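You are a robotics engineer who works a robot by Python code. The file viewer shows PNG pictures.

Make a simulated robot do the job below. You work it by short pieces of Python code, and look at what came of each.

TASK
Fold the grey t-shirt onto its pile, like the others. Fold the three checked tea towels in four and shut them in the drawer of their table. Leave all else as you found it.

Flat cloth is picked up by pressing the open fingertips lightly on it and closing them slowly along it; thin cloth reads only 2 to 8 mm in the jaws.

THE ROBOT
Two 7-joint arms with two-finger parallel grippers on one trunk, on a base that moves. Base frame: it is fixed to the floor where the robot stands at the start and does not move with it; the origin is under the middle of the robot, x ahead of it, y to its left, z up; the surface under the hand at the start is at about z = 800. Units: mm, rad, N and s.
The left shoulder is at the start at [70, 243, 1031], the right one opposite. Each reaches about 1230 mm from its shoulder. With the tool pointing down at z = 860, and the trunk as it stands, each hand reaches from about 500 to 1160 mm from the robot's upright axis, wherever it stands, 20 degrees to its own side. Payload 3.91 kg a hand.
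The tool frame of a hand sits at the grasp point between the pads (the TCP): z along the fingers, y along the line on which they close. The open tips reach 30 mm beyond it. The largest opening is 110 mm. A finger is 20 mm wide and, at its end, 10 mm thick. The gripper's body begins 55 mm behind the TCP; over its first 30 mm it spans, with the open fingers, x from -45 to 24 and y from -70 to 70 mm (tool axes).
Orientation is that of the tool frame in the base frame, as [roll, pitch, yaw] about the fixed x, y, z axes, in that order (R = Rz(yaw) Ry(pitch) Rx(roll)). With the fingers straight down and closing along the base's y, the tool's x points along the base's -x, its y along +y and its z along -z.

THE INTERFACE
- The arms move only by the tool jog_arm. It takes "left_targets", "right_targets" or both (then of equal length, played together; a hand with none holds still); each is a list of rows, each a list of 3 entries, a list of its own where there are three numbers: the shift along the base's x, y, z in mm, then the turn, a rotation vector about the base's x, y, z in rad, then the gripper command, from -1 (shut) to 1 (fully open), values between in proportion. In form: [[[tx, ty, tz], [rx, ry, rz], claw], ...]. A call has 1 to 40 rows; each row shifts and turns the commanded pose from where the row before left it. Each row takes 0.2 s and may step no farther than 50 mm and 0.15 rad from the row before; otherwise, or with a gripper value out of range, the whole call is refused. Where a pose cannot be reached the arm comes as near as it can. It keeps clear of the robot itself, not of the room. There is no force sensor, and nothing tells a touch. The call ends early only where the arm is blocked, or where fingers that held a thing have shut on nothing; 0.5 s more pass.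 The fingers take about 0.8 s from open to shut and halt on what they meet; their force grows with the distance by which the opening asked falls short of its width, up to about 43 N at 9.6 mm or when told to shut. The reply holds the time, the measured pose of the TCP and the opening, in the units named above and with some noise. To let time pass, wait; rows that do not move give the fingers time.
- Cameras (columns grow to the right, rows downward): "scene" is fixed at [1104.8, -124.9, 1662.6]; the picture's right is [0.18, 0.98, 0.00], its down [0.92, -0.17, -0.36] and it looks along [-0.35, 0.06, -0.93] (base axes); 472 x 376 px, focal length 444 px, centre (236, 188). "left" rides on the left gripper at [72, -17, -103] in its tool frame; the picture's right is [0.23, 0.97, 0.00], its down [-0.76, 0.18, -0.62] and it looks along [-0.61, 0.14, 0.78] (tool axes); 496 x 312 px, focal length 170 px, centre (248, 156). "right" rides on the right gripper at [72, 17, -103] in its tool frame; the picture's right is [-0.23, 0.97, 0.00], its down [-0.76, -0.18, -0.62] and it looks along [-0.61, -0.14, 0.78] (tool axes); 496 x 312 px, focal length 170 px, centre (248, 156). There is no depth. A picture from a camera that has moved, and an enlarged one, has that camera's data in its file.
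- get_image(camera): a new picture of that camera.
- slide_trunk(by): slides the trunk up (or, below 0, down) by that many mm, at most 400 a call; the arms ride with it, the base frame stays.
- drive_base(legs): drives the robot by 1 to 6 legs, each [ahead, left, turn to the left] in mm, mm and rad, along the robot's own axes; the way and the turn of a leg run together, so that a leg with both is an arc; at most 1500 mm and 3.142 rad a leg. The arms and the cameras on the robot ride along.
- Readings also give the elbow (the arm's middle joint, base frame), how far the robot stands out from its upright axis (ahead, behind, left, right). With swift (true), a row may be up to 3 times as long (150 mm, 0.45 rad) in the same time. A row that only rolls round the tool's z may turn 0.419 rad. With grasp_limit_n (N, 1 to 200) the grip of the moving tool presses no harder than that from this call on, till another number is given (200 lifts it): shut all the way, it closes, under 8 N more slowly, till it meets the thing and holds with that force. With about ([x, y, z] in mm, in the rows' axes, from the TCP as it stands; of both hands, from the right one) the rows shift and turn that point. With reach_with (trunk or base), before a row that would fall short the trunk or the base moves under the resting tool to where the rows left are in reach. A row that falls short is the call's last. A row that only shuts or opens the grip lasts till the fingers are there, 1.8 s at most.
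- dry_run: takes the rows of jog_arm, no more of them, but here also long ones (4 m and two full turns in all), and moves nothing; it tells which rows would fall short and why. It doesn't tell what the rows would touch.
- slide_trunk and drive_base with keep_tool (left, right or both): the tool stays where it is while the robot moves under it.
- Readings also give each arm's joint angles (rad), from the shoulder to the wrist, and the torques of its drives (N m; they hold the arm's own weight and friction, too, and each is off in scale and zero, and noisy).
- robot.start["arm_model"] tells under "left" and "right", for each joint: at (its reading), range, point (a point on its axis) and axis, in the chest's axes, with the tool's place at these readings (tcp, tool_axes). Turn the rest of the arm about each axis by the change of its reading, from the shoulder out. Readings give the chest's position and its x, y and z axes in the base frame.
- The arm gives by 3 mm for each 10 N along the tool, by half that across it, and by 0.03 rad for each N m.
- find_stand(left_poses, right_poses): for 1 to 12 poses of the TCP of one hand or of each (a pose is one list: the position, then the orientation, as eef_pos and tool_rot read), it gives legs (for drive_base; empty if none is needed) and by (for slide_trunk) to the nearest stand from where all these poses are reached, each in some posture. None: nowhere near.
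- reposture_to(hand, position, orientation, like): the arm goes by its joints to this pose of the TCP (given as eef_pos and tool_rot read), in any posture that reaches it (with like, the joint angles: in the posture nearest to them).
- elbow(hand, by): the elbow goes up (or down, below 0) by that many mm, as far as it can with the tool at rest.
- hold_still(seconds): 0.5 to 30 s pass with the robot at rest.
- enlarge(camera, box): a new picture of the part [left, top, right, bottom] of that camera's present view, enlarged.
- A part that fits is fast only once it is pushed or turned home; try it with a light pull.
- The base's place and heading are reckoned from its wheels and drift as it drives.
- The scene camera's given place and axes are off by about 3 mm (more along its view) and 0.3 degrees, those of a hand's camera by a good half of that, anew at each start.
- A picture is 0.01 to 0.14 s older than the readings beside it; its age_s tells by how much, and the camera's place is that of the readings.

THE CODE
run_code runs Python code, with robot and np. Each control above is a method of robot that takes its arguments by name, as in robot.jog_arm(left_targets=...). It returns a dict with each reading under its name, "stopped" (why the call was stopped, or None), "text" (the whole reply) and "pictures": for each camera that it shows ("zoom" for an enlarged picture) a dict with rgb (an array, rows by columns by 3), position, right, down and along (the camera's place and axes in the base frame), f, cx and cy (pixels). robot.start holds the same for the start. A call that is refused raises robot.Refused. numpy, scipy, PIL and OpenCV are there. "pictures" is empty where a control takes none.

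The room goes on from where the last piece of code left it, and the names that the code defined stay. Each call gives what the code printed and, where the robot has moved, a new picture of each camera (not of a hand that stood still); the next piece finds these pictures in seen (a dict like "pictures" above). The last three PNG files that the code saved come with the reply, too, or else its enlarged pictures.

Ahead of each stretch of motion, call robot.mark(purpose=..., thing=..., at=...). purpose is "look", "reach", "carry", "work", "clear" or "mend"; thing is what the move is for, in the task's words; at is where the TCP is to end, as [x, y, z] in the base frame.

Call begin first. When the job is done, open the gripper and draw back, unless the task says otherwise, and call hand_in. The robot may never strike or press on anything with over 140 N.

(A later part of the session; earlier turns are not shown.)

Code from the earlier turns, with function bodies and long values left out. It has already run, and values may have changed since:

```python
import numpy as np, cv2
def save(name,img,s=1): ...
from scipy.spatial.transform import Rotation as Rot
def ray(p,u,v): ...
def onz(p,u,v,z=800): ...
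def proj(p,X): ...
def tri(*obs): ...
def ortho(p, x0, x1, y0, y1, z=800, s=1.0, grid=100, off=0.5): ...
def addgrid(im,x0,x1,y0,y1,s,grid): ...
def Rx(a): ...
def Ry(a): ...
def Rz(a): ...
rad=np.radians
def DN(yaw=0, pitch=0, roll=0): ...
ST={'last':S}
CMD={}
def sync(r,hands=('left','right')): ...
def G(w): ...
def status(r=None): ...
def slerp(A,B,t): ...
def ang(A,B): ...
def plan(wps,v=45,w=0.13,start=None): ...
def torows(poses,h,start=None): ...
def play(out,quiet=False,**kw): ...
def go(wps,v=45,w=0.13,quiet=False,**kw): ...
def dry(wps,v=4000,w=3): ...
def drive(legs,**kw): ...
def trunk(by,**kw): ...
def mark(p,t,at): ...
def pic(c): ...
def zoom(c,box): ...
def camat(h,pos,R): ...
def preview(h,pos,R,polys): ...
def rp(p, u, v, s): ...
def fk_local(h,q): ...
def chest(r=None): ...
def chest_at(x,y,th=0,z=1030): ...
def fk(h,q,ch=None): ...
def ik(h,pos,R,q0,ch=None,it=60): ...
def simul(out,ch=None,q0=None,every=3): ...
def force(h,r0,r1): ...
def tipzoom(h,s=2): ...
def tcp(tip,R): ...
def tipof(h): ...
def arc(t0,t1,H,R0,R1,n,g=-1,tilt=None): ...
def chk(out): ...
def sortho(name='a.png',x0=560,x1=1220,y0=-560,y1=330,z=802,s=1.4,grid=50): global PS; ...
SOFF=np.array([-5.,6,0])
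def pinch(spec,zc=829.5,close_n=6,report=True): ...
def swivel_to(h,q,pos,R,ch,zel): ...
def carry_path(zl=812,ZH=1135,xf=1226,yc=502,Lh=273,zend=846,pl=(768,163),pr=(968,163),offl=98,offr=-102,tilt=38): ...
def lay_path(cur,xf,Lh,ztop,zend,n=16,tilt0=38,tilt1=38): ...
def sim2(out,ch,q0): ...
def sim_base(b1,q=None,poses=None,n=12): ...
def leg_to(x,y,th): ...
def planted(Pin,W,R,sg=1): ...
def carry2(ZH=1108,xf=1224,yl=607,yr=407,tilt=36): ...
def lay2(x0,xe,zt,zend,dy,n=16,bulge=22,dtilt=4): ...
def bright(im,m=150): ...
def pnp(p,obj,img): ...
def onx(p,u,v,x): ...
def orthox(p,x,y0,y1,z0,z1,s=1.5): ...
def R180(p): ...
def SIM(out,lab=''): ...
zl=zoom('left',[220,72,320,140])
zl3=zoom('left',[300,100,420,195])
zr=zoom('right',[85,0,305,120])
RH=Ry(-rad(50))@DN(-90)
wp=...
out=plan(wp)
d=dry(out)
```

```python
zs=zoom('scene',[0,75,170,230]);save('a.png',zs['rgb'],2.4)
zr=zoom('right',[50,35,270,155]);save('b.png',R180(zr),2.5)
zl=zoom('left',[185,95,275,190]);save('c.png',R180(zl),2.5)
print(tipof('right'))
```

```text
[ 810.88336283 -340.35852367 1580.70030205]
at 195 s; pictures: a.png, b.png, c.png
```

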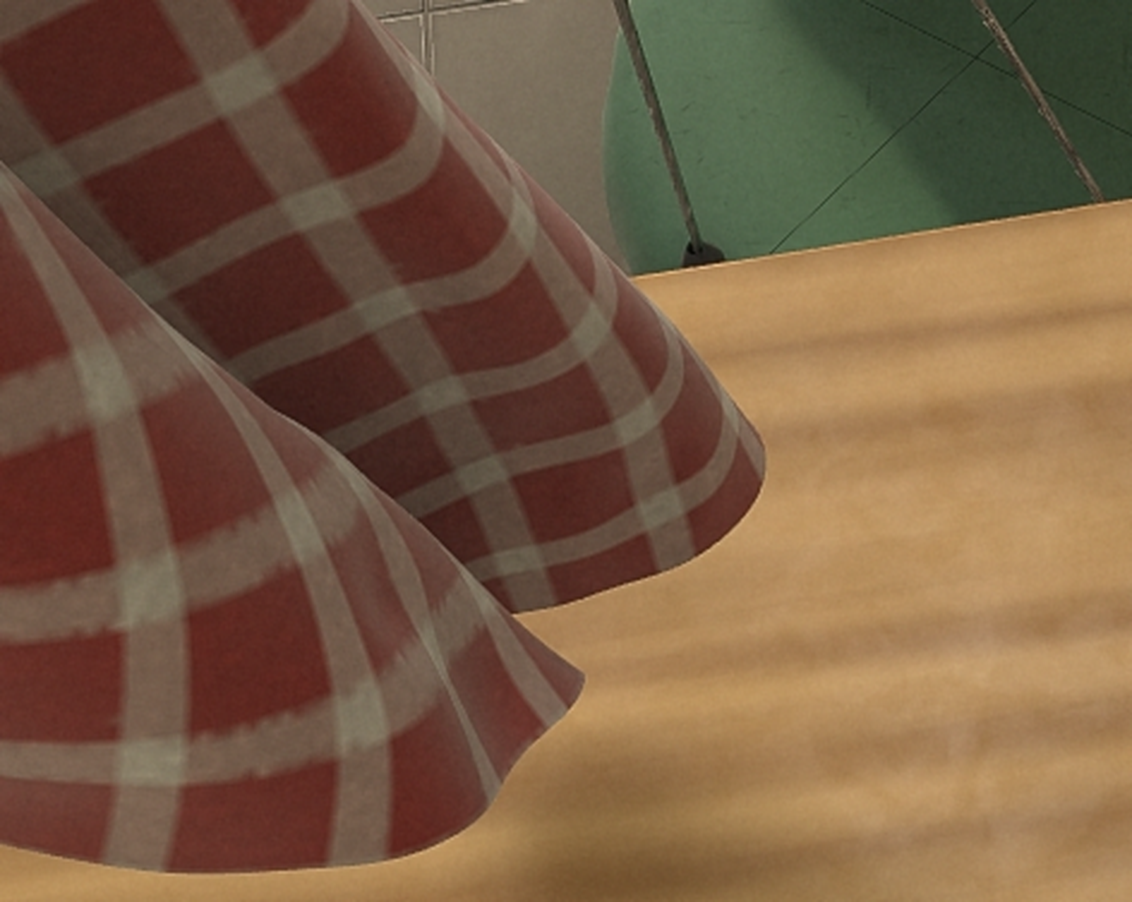

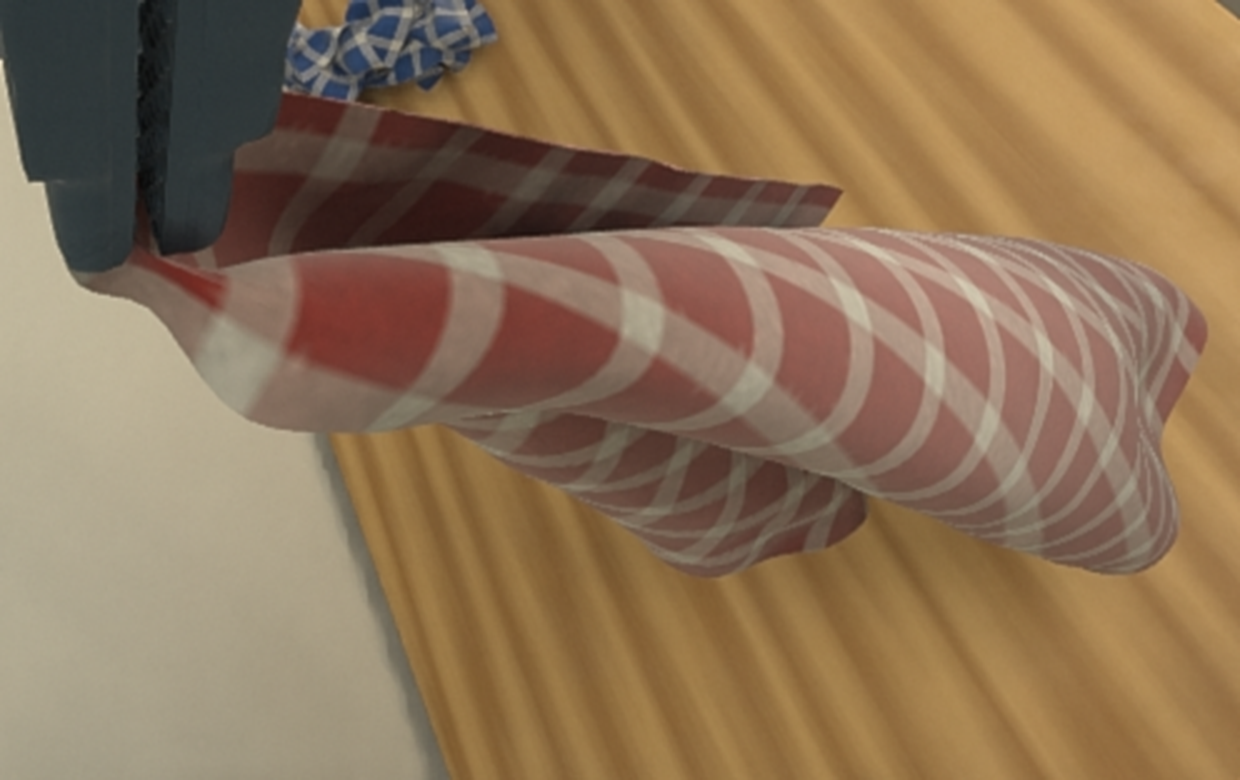

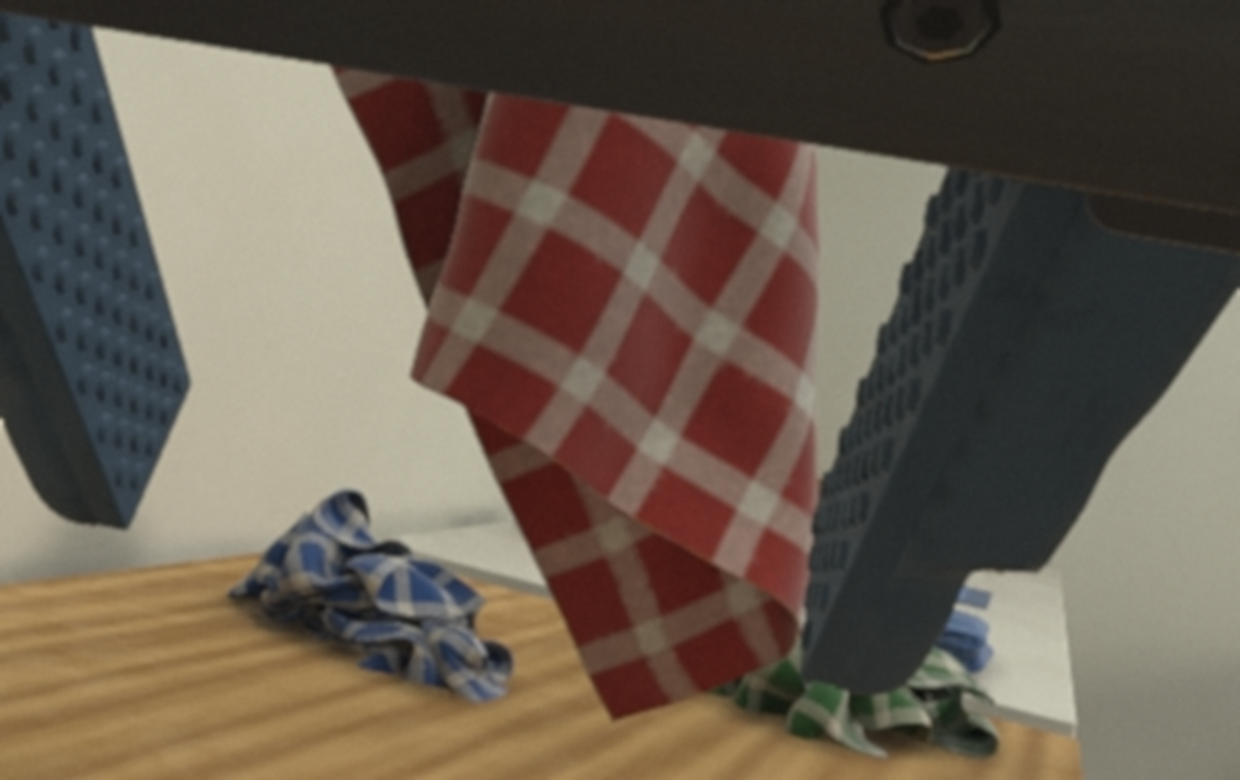

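```python
RH=Ry(-rad(30))@DN(-185)
wp=[dict(right=(tcp([840,-300,1470],RH),RH),left=([640,-20,1200],DN(-55,62),60),w=0.09)]
out=plan(wp);SIM(out);d=dry(out)
if 'every row' in d['text']:
    mark('reach','red checked tea towel',[760,-280,1120])
    r=play(out,quiet=True)
    r=robot.hold_still(seconds=2);ST['last']=r;status()
    pl=pic('left');save('a.png',R180(pl),2.5)
```

```text
left err 0.001 elb y 557.0 560.0 zmin 1175.0 q end [ 1.86  1.33 -1.56  2.48  1.54 -0.64  0.35] qmin [ 1.61  1.33 -1.65  2.28  1.54 -0.65 -0.57] qmax [ 1.86  1.35 -1.56  2.48  2.02 -0.6   0.35]
 right err 0.001 elb y -740.0 -699.0 zmin 1550.0 q end [ 2.51  0.55 -1.9   1.63 -1.22  1.46  1.08] qmin [ 2.51  0.55 -1.9   1.63 -1.47  1.44 -0.44] qmax [ 2.58  0.65 -1.8   1.7  -1.22  1.5   1.08]
every row is in reach
left [639.7, -17.6, 1199.4] err [-0.3  2.4 -0.6] rerr 0.004 w 60.2 elb [312.0, 559.0, 1216.0] q [ 1.86  1.34 -1.54  2.5   1.53 -0.65  0.36]
right [824.2, -297.7, 1496.0] err [-0.8  2.3  0. ] rerr 0.008 w 2.6 elb [444.0, -703.0, 1552.0] q [ 2.52  0.56 -1.89  1.65 -1.22  1.47  1.09]
base [90.5, -199.4, -0.006] out [760.0, 270.0, 840.0, 590.0] chest [97.9, -199.2, 1169.6] t 204.4 stopped: None
at 205 s; pictures: scene, right, left, a.png
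```

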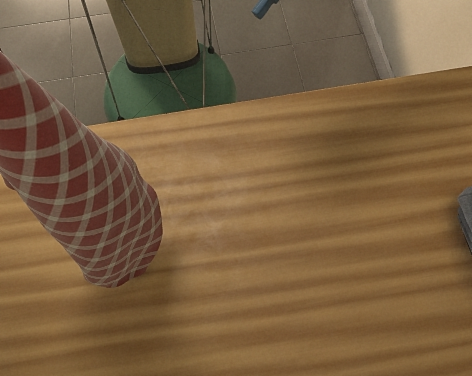

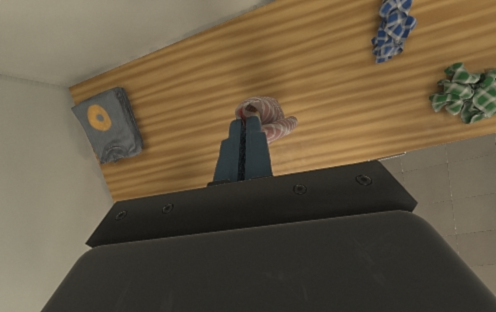

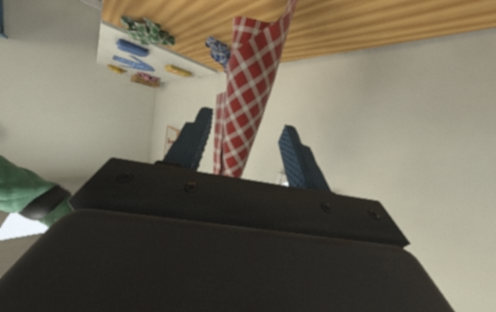

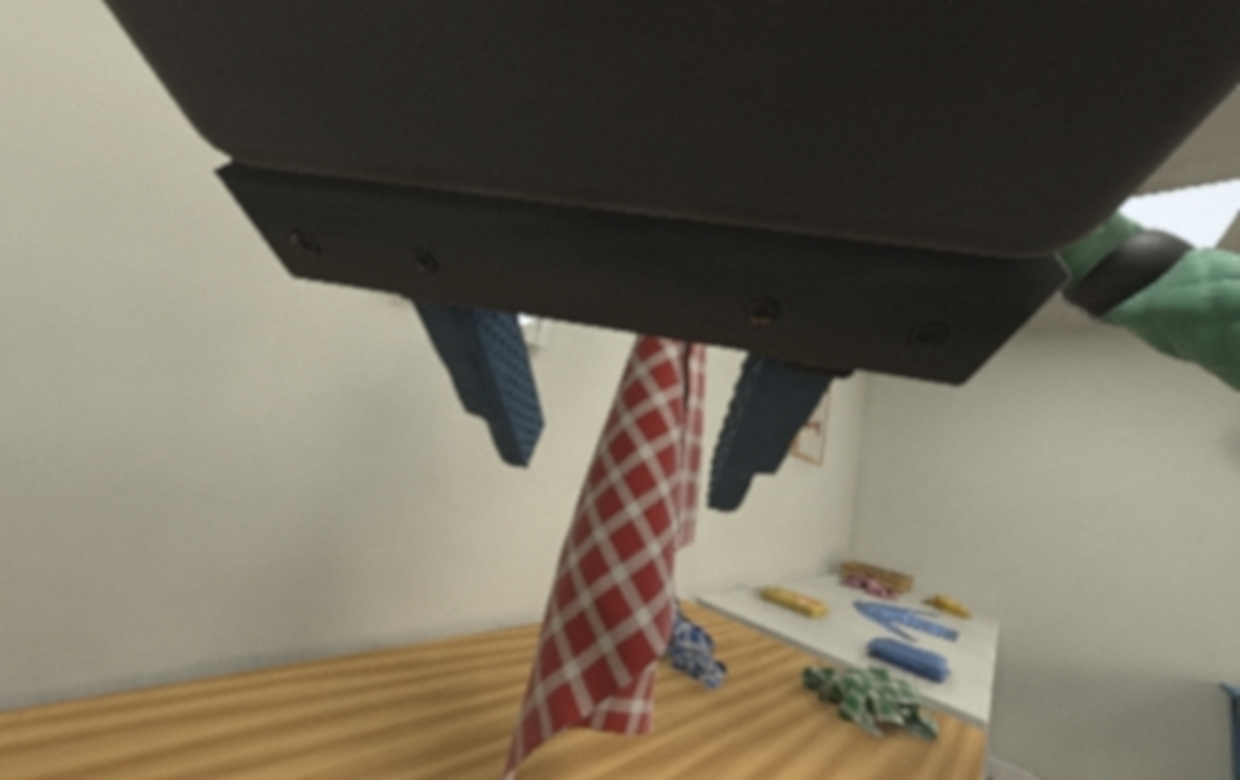

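```python
zl=zoom('left',[190,0,320,180]);save('a.png',R180(zl),2.6)
zr=zoom('right',[220,85,310,150]);save('b.png',R180(zr),2.5)
zs=zoom('scene',[0,60,200,300]);save('c.png',zs['rgb'],2.4)
```

```text
at 207 s; pictures: a.png, b.png, c.png
```

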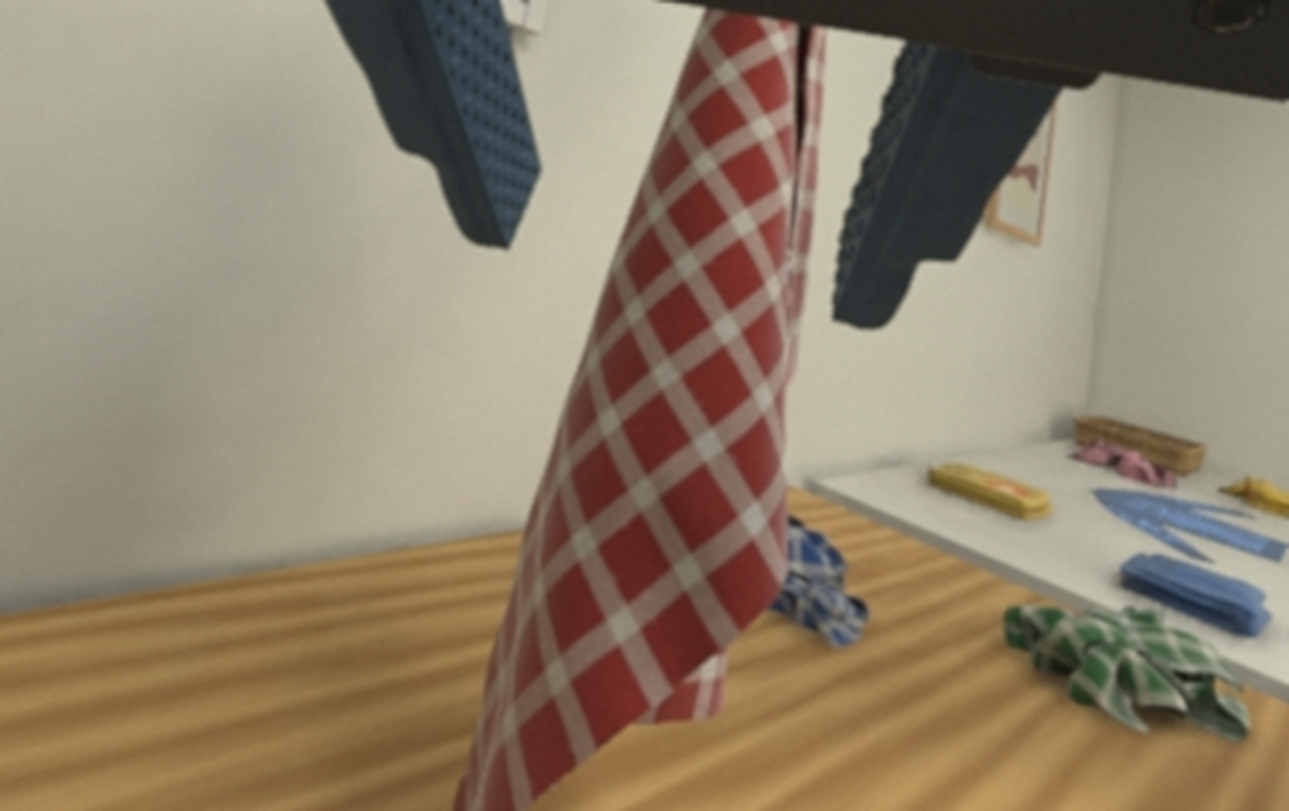

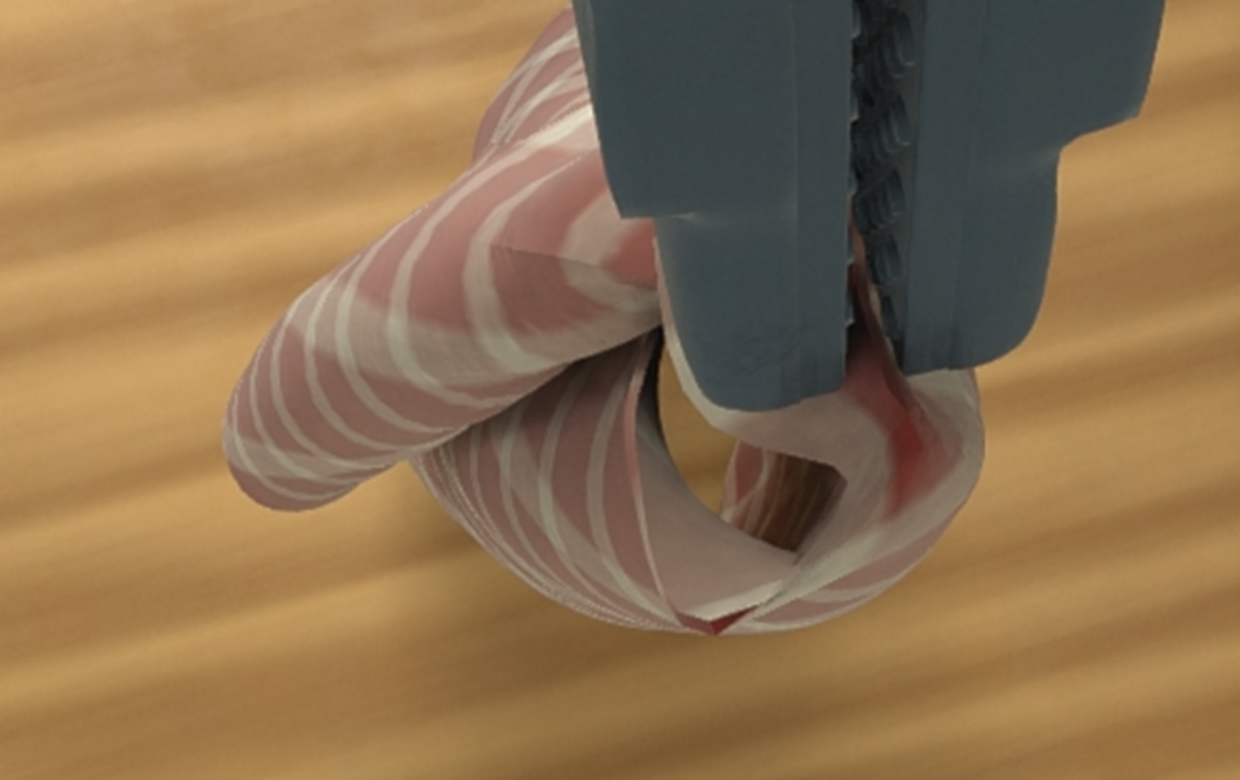

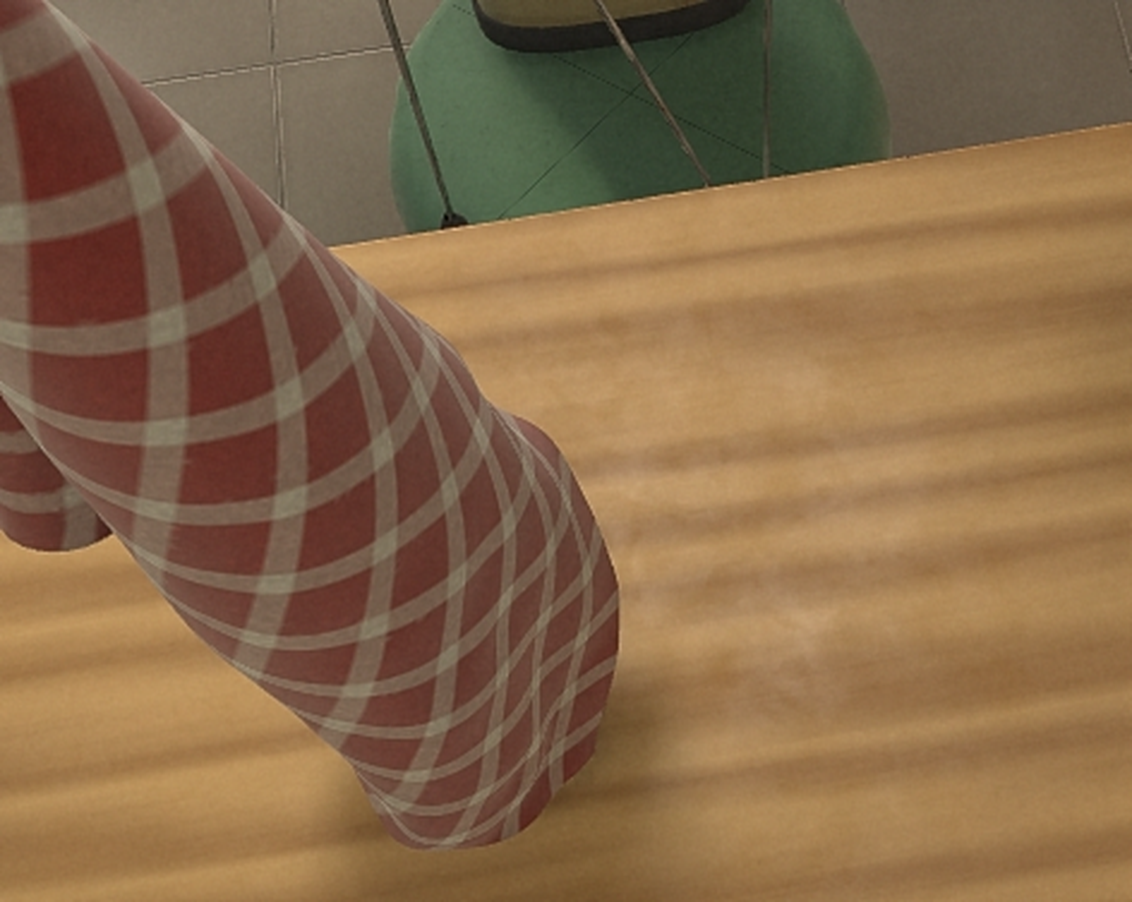

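```python
A_=[];B_=[]
for i in range(4):
    r=robot.hold_still(seconds=1.5)
    z=zoom('left',[170,0,340,180]);A_.append(R180(z)[:,130:370]);z2=zoom('right',[205,80,325,160]);B_.append(R180(z2));print(r['clock'])
save('a.png',np.hstack(A_),1.6)
save('b.png',np.vstack([np.hstack(B_[:2]),np.hstack(B_[2:])]),1.3)
```

```text
208.2
209.8
211.6
213.1
at 213 s; pictures: scene, a.png, b.png
```

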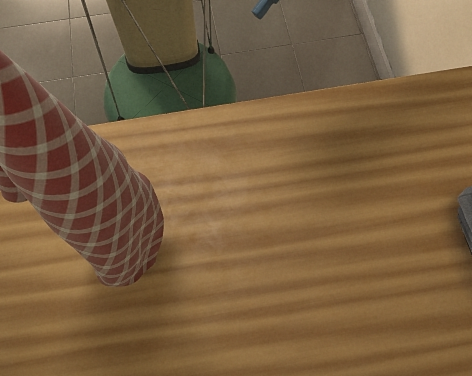

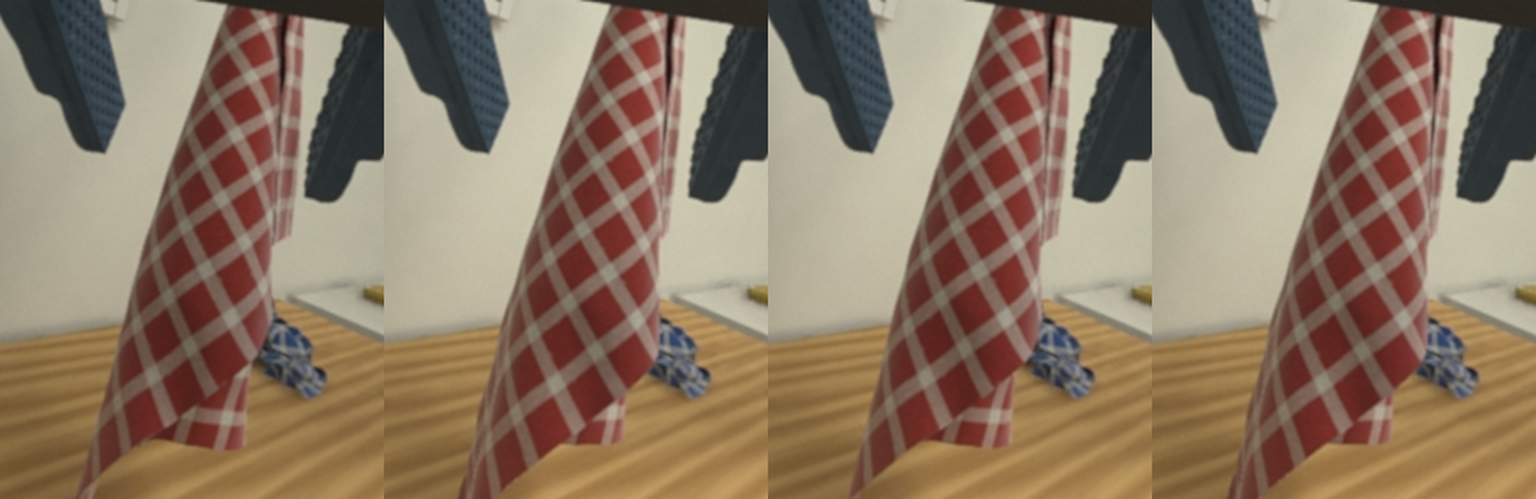

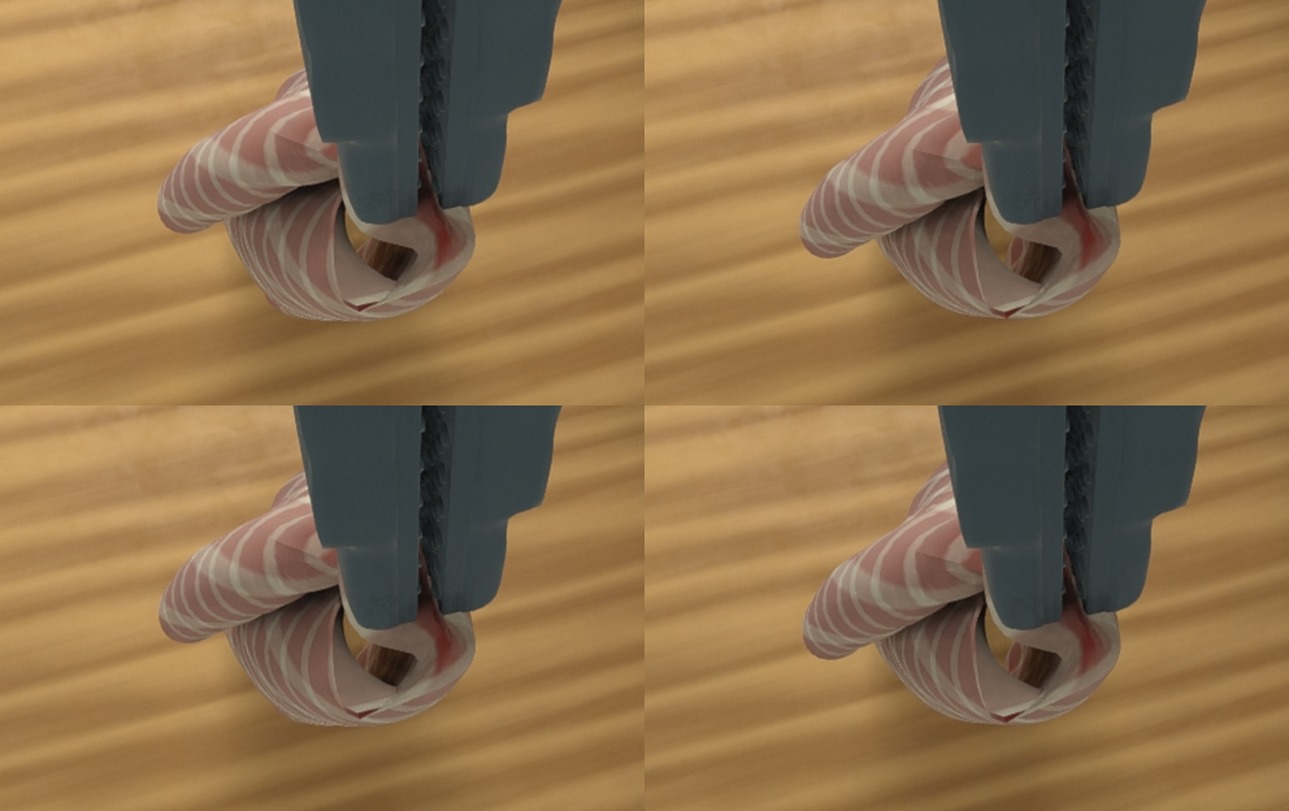

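```python
RB=DN(-55,55)
mark('reach','red checked tea towel',[850,-290,860])
r=go([dict(left=([740,-140,930],RB,90),right=(CMD['right'][0]+[0,0,40],))])
zl=zoom('left',[170,20,340,170]);save('a.png',R180(zl),2.6)
zs=zoom('scene',[20,150,200,310]);save('b.png',zs['rgb'],2)
```

```text
left [740.0, -138.0, 929.6] err [ 0.   2.  -0.4] rerr 0.004 w 90.1 elb [496.0, 462.0, 1115.0] q [ 1.42  0.96 -1.69  2.28  0.76 -0.6   0.73]
right [826.1, -297.8, 1535.3] err [ 1.1  2.2 -0.7] rerr 0.008 w 2.6 elb [439.0, -690.0, 1565.0] q [ 2.55  0.54 -1.88  1.57 -1.19  1.51  1.05]
base [90.5, -199.4, -0.006] out [770.0, 270.0, 750.0, 580.0] chest [99.6, -200.2, 1170.1] t 215.7 stopped: None
at 217 s; pictures: scene, right, left, a.png, b.png
```

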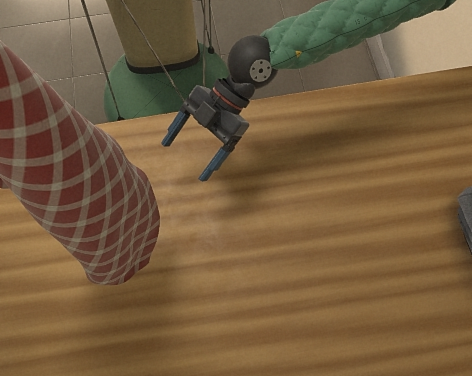

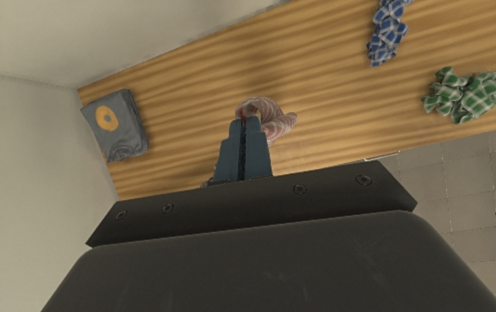

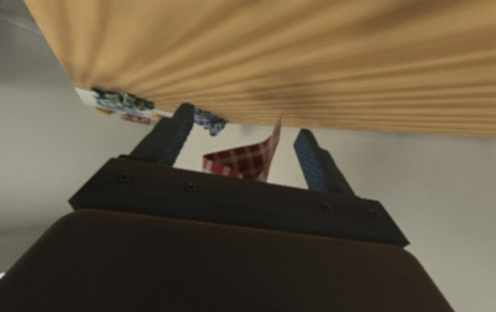

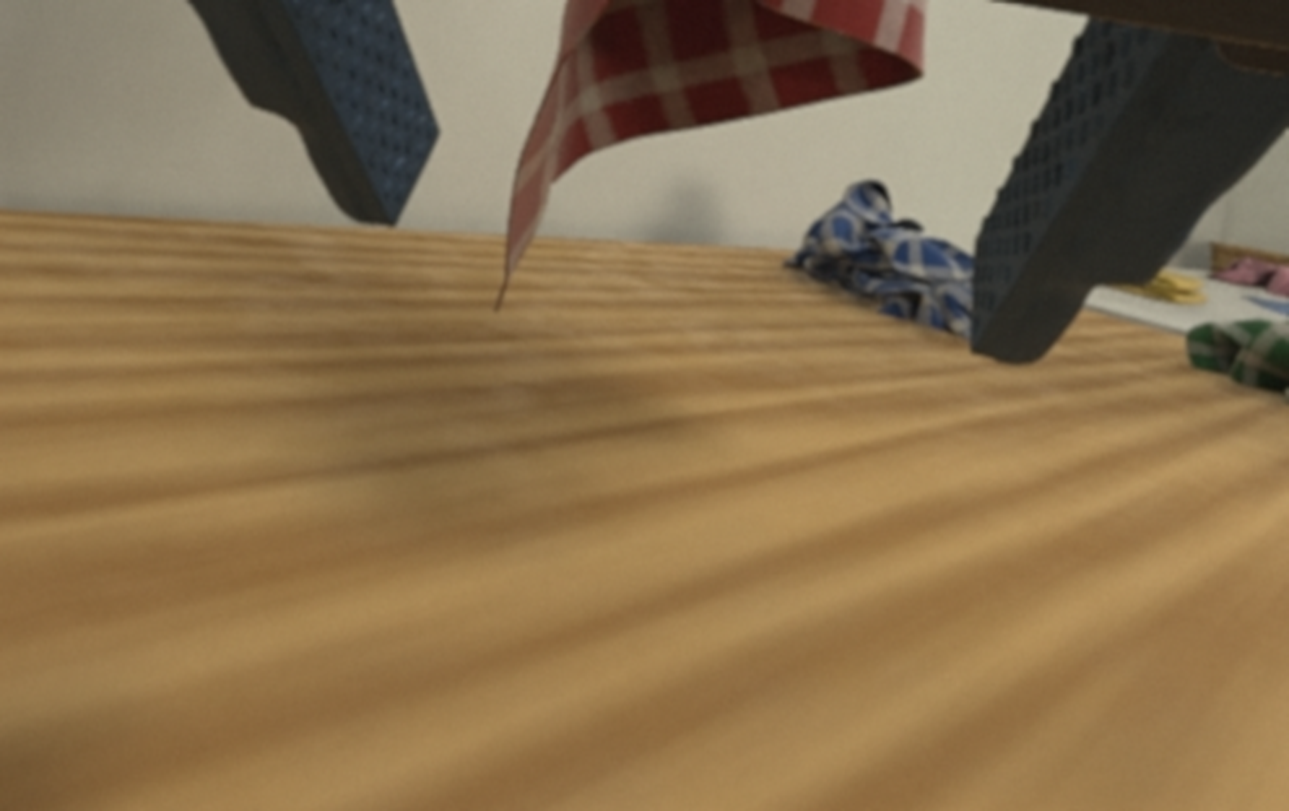

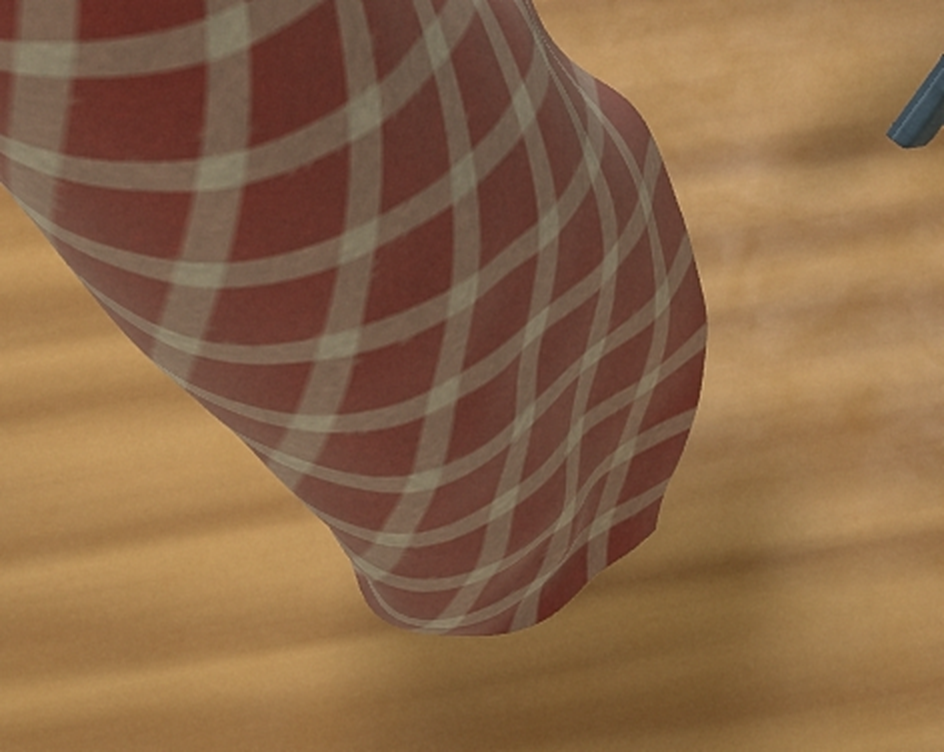

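```python
def sfix(p):
    p=dict(p);p['position']=np.array(p['position'])+SOFF;return p
B,e=tri(rp(zl,497,311,2.6),(sfix(zs),328,265.5));print(B,e, np.linalg.norm(B-tipof('right')))
for i in range(3):
    z=zoom('left',[170,20,340,170]);im=z['rgb'].astype(int);m=(im[...,0]-im[...,1]>25)&(im[...,1]-im[...,2]<25)
    ys,xs=np.nonzero(m);k=ys.argmin();print(xs[k],ys[k],rp(zl,497,311,2.6)[1:])
```

```text
[ 909.48476856 -246.94080961  854.02295626] [0.8309375569458919, 0.8309375569458907] 661.7773739425471
0 198 (304.8461538461538, 192.3846153846154)
0 198 (304.8461538461538, 192.3846153846154)
0 198 (304.8461538461538, 192.3846153846154)
at 217 s; pictures: 264_zoom.png, 265_zoom.png, 266_zoom.png
```

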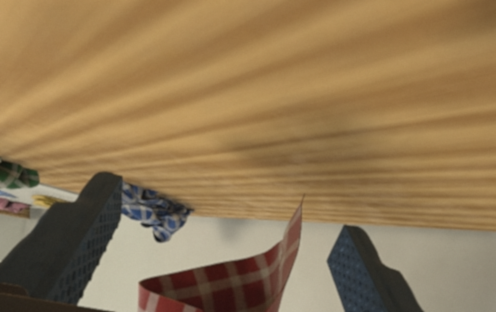

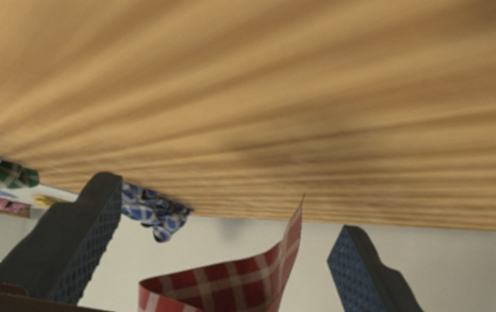

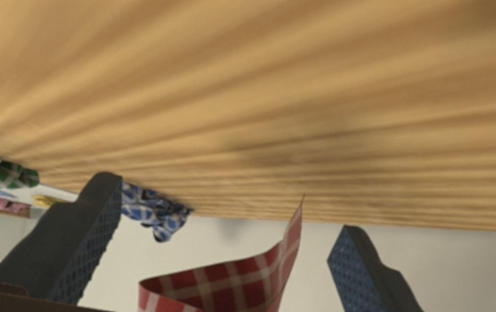

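```python
RB=DN(-42,62);P=np.array([907,-249,873.])-14*RB[:,2]
mark('reach','red checked tea towel',P)
r=go([dict(left=(P-75*RB[:,2]+[0,0,-22],RB,70)),dict(left=(P,),v=25)],quiet=True)
save('b.png',tipzoom('left'),1.5)
r=go([dict(left=(None,None,0),n=4),dict(left=(),n=2)])
save('a.png',tipzoom('left'),1.5)
```

```text
left [898.0, -238.1, 879.4] err [ 0.2  2.6 -0.2] rerr 0.005 w 1.3 elb [586.0, 340.0, 1018.0] q [ 1.22  0.65 -1.52  1.92  0.42 -0.67  0.99]
right [825.2, -298.8, 1535.3] err [ 0.2  1.2 -0.7] rerr 0.008 w 2.6 elb [438.0, -690.0, 1565.0] q [ 2.55  0.54 -1.88  1.58 -1.19  1.51  1.05]
base [90.5, -199.4, -0.006] out [840.0, 270.0, 620.0, 580.0] chest [100.4, -201.3, 1169.4] t 222.5 stopped: None
at 223 s; pictures: scene, left, b.png, a.png
```

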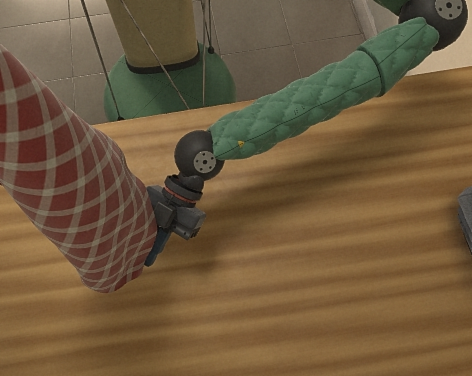

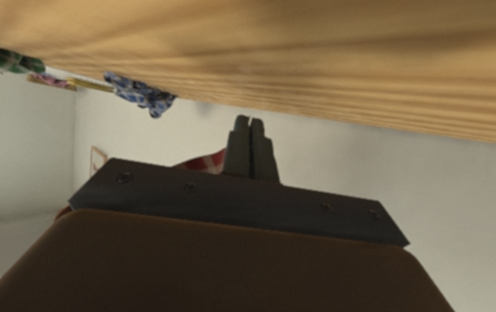

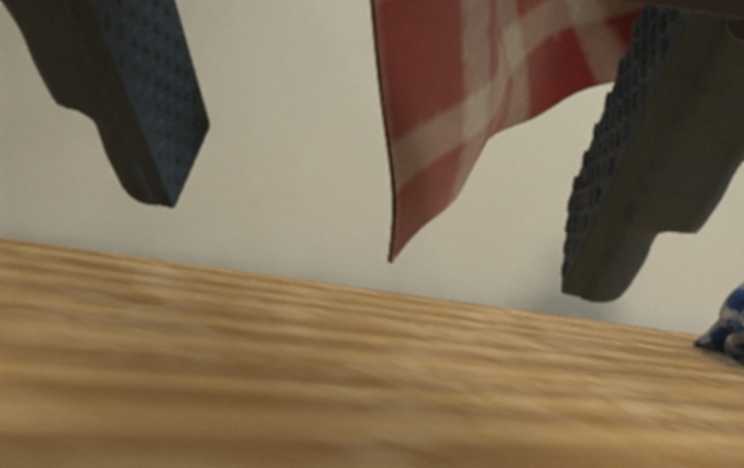

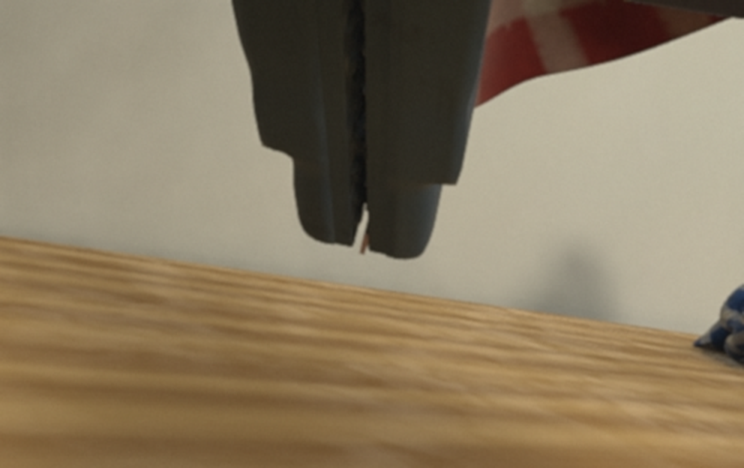

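```python
def swing(cL,cR,RL1,RR1,n=16,slack=0.97,padL=16):
    l0=CMD['left'][0]+padL*CMD['left'][1][:,2];r0=tipof('right');cL=np.array(cL,float);cR=np.array(cR,float)
    d0=l0-r0;d1=cL-cR;o={'left':[],'right':[]}
    ax=np.cross(d0,d1);a=np.arctan2(np.linalg.norm(ax),d0@d1);ax/=np.linalg.norm(ax)
    for i in range(1,n+1):
        s=.5*i/n+.5*(1-np.cos(np.pi*i/n))/2
        L=(np.linalg.norm(d0)*(1-s)+np.linalg.norm(d1)*s)*(1-(1-slack)*np.sin(np.pi*s))
        d=Rot.from_rotvec(ax*a*s).apply(d0/np.linalg.norm(d0))*L;c=(l0+r0)/2*(1-s)+(cL+cR)/2*s
        Rl=slerp(CMD['left'][1],RL1,s);Rr=slerp(CMD['right'][1],RR1,s)
        o['left'].append([c+d/2-padL*Rl[:,2],Rl,-1]);o['right'].append([tcp(c-d/2,Rr),Rr,-1])
    return o
out=swing([730,125,1200],[730,-505,1200],DN(-90,5),DN(-126),n=18);chk(out);SIM(out);d=dry(out)
if 'every row' in d['text']:
    mark('work','red checked tea towel',out['left'][-1][0])
    r=play(out)
    save('a.png',np.hstack([R180(pic('left')),R180(pic('right'))]),1.5)
```

```text
left 18 max step 39.5 0.091
right 18 max step 29.1 0.081
 left err 0.001 elb y 350.0 510.0 zmin 1035.0 q end [ 2.22  1.09 -1.89  2.    2.   -1.62 -0.68] qmin [ 1.26  0.68 -1.97  1.92  0.49 -1.62 -0.68] qmax [ 2.22  1.11 -1.57  2.06  2.   -0.55  0.93]
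 right err 0.001 elb y -884.0 -699.0 zmin 1366.0 q end [ 2.28  1.01 -1.94  2.   -1.14  1.65 -0.01] qmin [ 2.28  0.56 -1.94  1.57 -1.19  1.51 -0.01] qmax [ 2.53  1.01 -1.86  2.   -1.1   1.66  1.  ]
every row is in reach
left [730.4, 129.5, 1215.6] err [ 0.4  3.1 -0.3] rerr 0.008 w 1.3 elb [385.0, 509.0, 1324.0] q [ 2.21  1.11 -1.85  2.02  2.   -1.64 -0.66]
right [729.4, -502.7, 1230.2] err [-0.6  2.3  0.2] rerr 0.003 w 2.6 elb [402.0, -887.0, 1368.0] q [ 2.29  1.02 -1.93  2.02 -1.13  1.65  0.  ]
base [90.5, -199.4, -0.006] out [720.0, 270.0, 800.0, 780.0] chest [98.6, -201.2, 1170.0] t 227.2 stopped: None
at 228 s; pictures: scene, right, left, a.png
```

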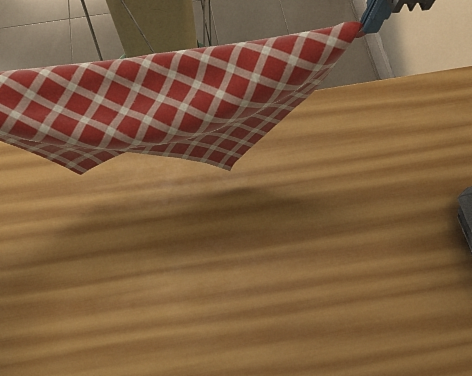

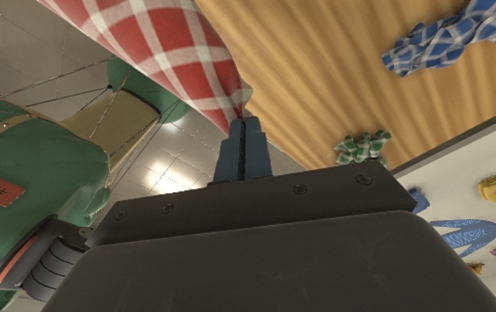

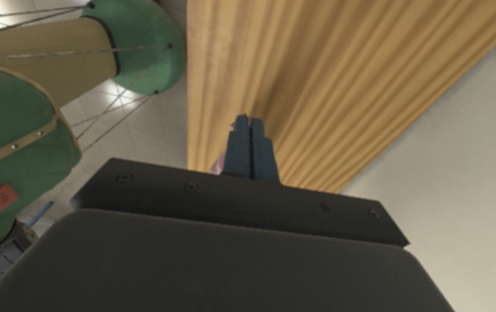

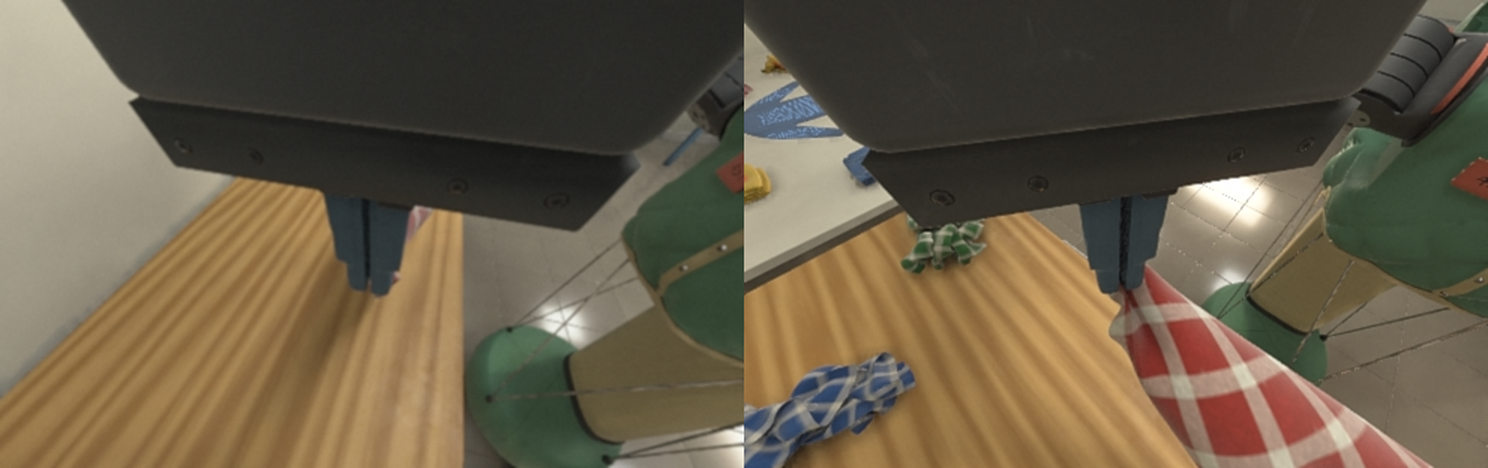

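```python
def path2(pts,n=None,v=35,R=None,g=None):
    """pts: hand -> list of tip points after the present one; smooth spline through them"""
    from scipy.interpolate import PchipInterpolator
    o={};P={h:np.array([tipof(h)]+[np.array(p,float) for p in pts[h]]) for h in pts}
    seg=np.max([np.linalg.norm(np.diff(P[h],axis=0),axis=1) for h in P],axis=0);t=np.r_[0,np.cumsum(np.maximum(seg,1))]
    n=n or int(np.ceil(t[-1]/v*1.15))
    u=np.arange(1,n+1)/n;s=.7*u+.3*(1-np.cos(np.pi*u))/2
    for h in P:
        f=PchipInterpolator(t,P[h]);R0=CMD[h][1];R1=(R or {}).get(h,R0);g0=CMD[h][2];g1=G(g[h]) if g and h in g else g0
        o[h]=[]
        for x in s:
            Q=slerp(R0,R1,x);o[h].append([tcp(f(x*t[-1]),Q),Q,g0+(g1-g0)*x])
    return o
out=path2(dict(left=[[745,125,1120],[900,125,985],[1020,125,850],[1040,122,822]],right=[[745,-505,1130],[900,-505,995],[1020,-505,860],[1040,-503,832]]),v=30)
chk(out);SIM(out)
mark('work','red checked tea towel',out['left'][-1][0])
play(out,quiet=True)
mark('reach','red checked tea towel',[730,-280,900])
r=go([dict(left=(None,None,40),n=2),dict(left=(),n=1),dict(left=([1035,150,900],)),dict(left=([760,-130,980],DN(-30),38))])
sortho()
```

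```text
left 19 max step 32.9 0.000
right 19 max step 32.7 0.000
 left err 0.000 elb y 346.0 508.0 zmin 1188.0 q end [ 1.64  0.66 -1.97  1.22  1.83 -1.22 -1.08] qmin [ 1.64  0.66 -1.98  1.22  1.82 -1.61 -1.08] qmax [ 2.18  1.1  -1.87  2.02  1.97 -1.22 -0.67]
 right err 0.000 elb y -886.0 -724.0 zmin 1212.0 q end [ 1.69  0.6  -2.05  1.23 -1.33  1.23 -0.38] qmin [ 1.69  0.6  -2.05  1.23 -1.34  1.23 -0.38] qmax [ 2.26  1.02 -1.95  2.02 -1.17  1.62 -0.01]
left [759.6, -128.3, 980.2] err [-0.4  1.7  0.2] rerr 0.004 w 37.1 elb [593.0, 322.0, 1336.0] q [ 1.97  0.61 -2.03  2.04  1.76 -1.23  0.8 ]
right [1040.0, -501.4, 860.9] err [ 0.   1.6 -1.1] rerr 0.002 w 2.6 elb [615.0, -734.0, 1219.0] q [ 1.71  0.62 -2.05  1.28 -1.34  1.23 -0.35]
base [90.5, -199.4, -0.006] out [1030.0, 270.0, 620.0, 630.0] chest [102.4, -202.6, 1169.8] t 237.7 stopped: None
at 238 s; pictures: scene, right, left, a.png
```

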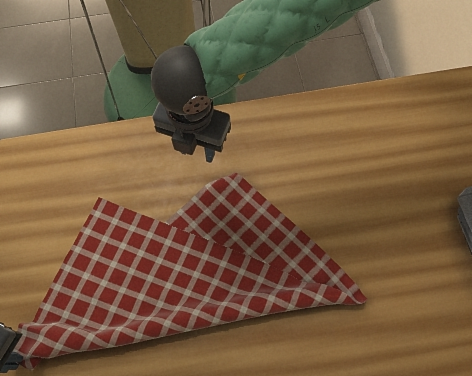

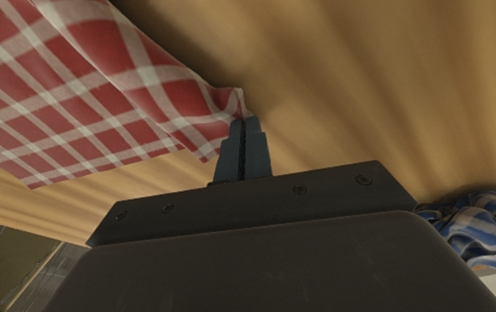

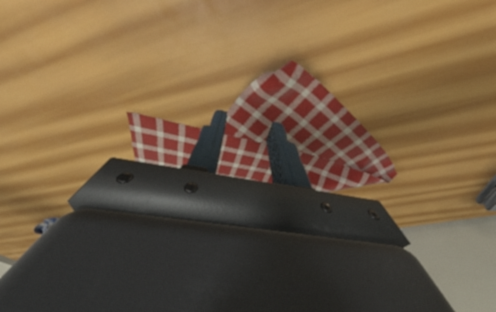

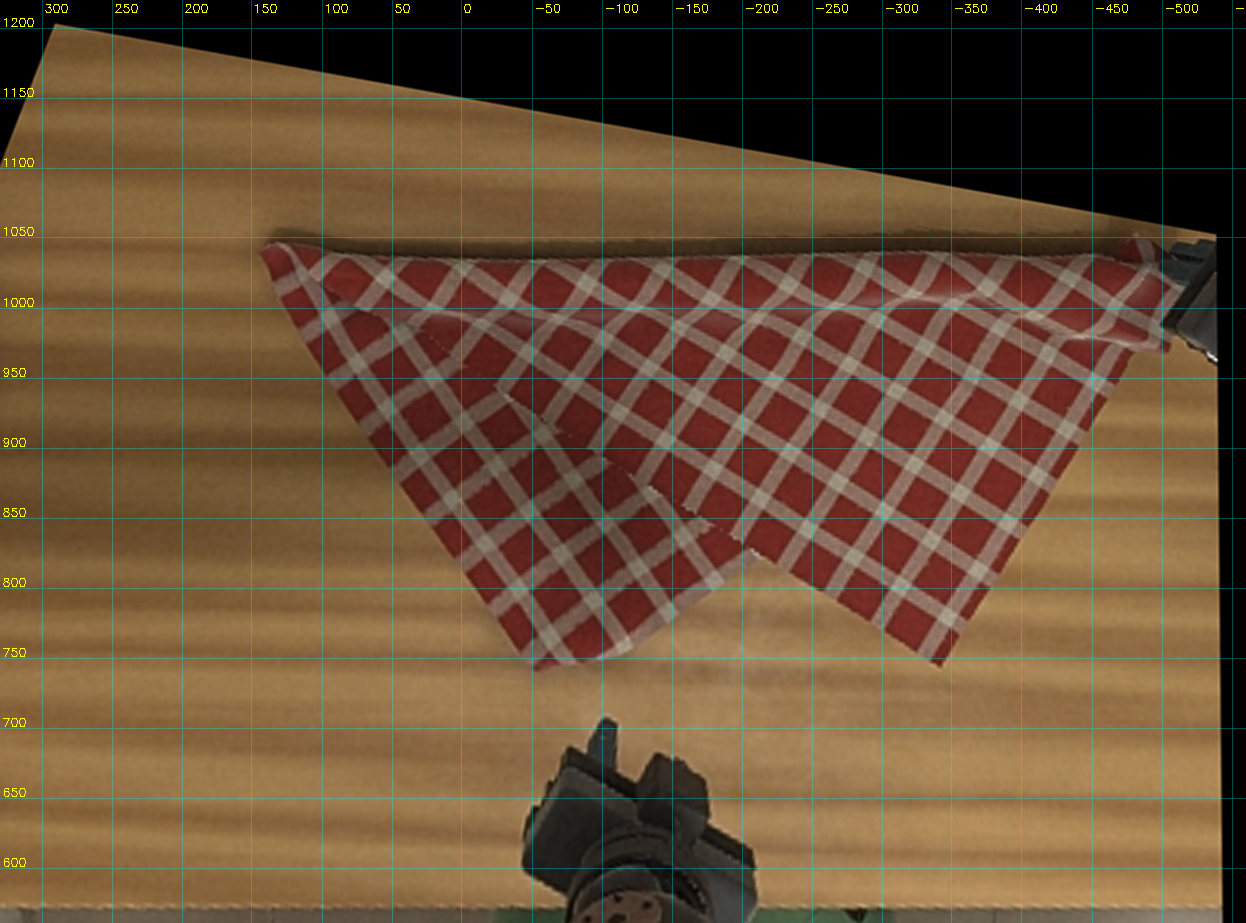

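```python
mark('reach','red checked tea towel',[783,-351,829])
wp=[dict(left=([771,-343,875],DN(58),36))]
out=plan(wp);SIM(out)
r=play(out)
pl=zoom('left',[150,20,350,170]);save('a.png',ortho(pl,700,860,-420,-260,z=801,s=4,grid=20))
```

```text
left err 0.000 elb y 89.0 300.0 zmin 1302.0 q end [ 1.85  0.15 -2.1   1.74  1.79 -1.06  2.47] qmin [ 1.85  0.15 -2.1   1.74  1.76 -1.21  0.93] qmax [ 1.95  0.56 -2.04  2.    1.79 -1.06  2.47]
left [770.2, -341.8, 874.3] err [-0.8  1.2 -0.7] rerr 0.004 w 37.1 elb [681.0, 95.0, 1312.0] q [ 1.87  0.16 -2.1   1.78  1.78 -1.05  2.5 ]
right [1040.2, -501.1, 860.6] err [ 0.2  1.9 -1.4] rerr 0.002 w 2.6 elb [615.0, -733.0, 1221.0] q [ 1.72  0.62 -2.05  1.28 -1.34  1.23 -0.35]
base [90.5, -199.4, -0.006] out [1030.0, 270.0, 370.0, 630.0] chest [103.2, -205.0, 1170.2] t 240.6 stopped: None
at 241 s; pictures: scene, left, a.png
```

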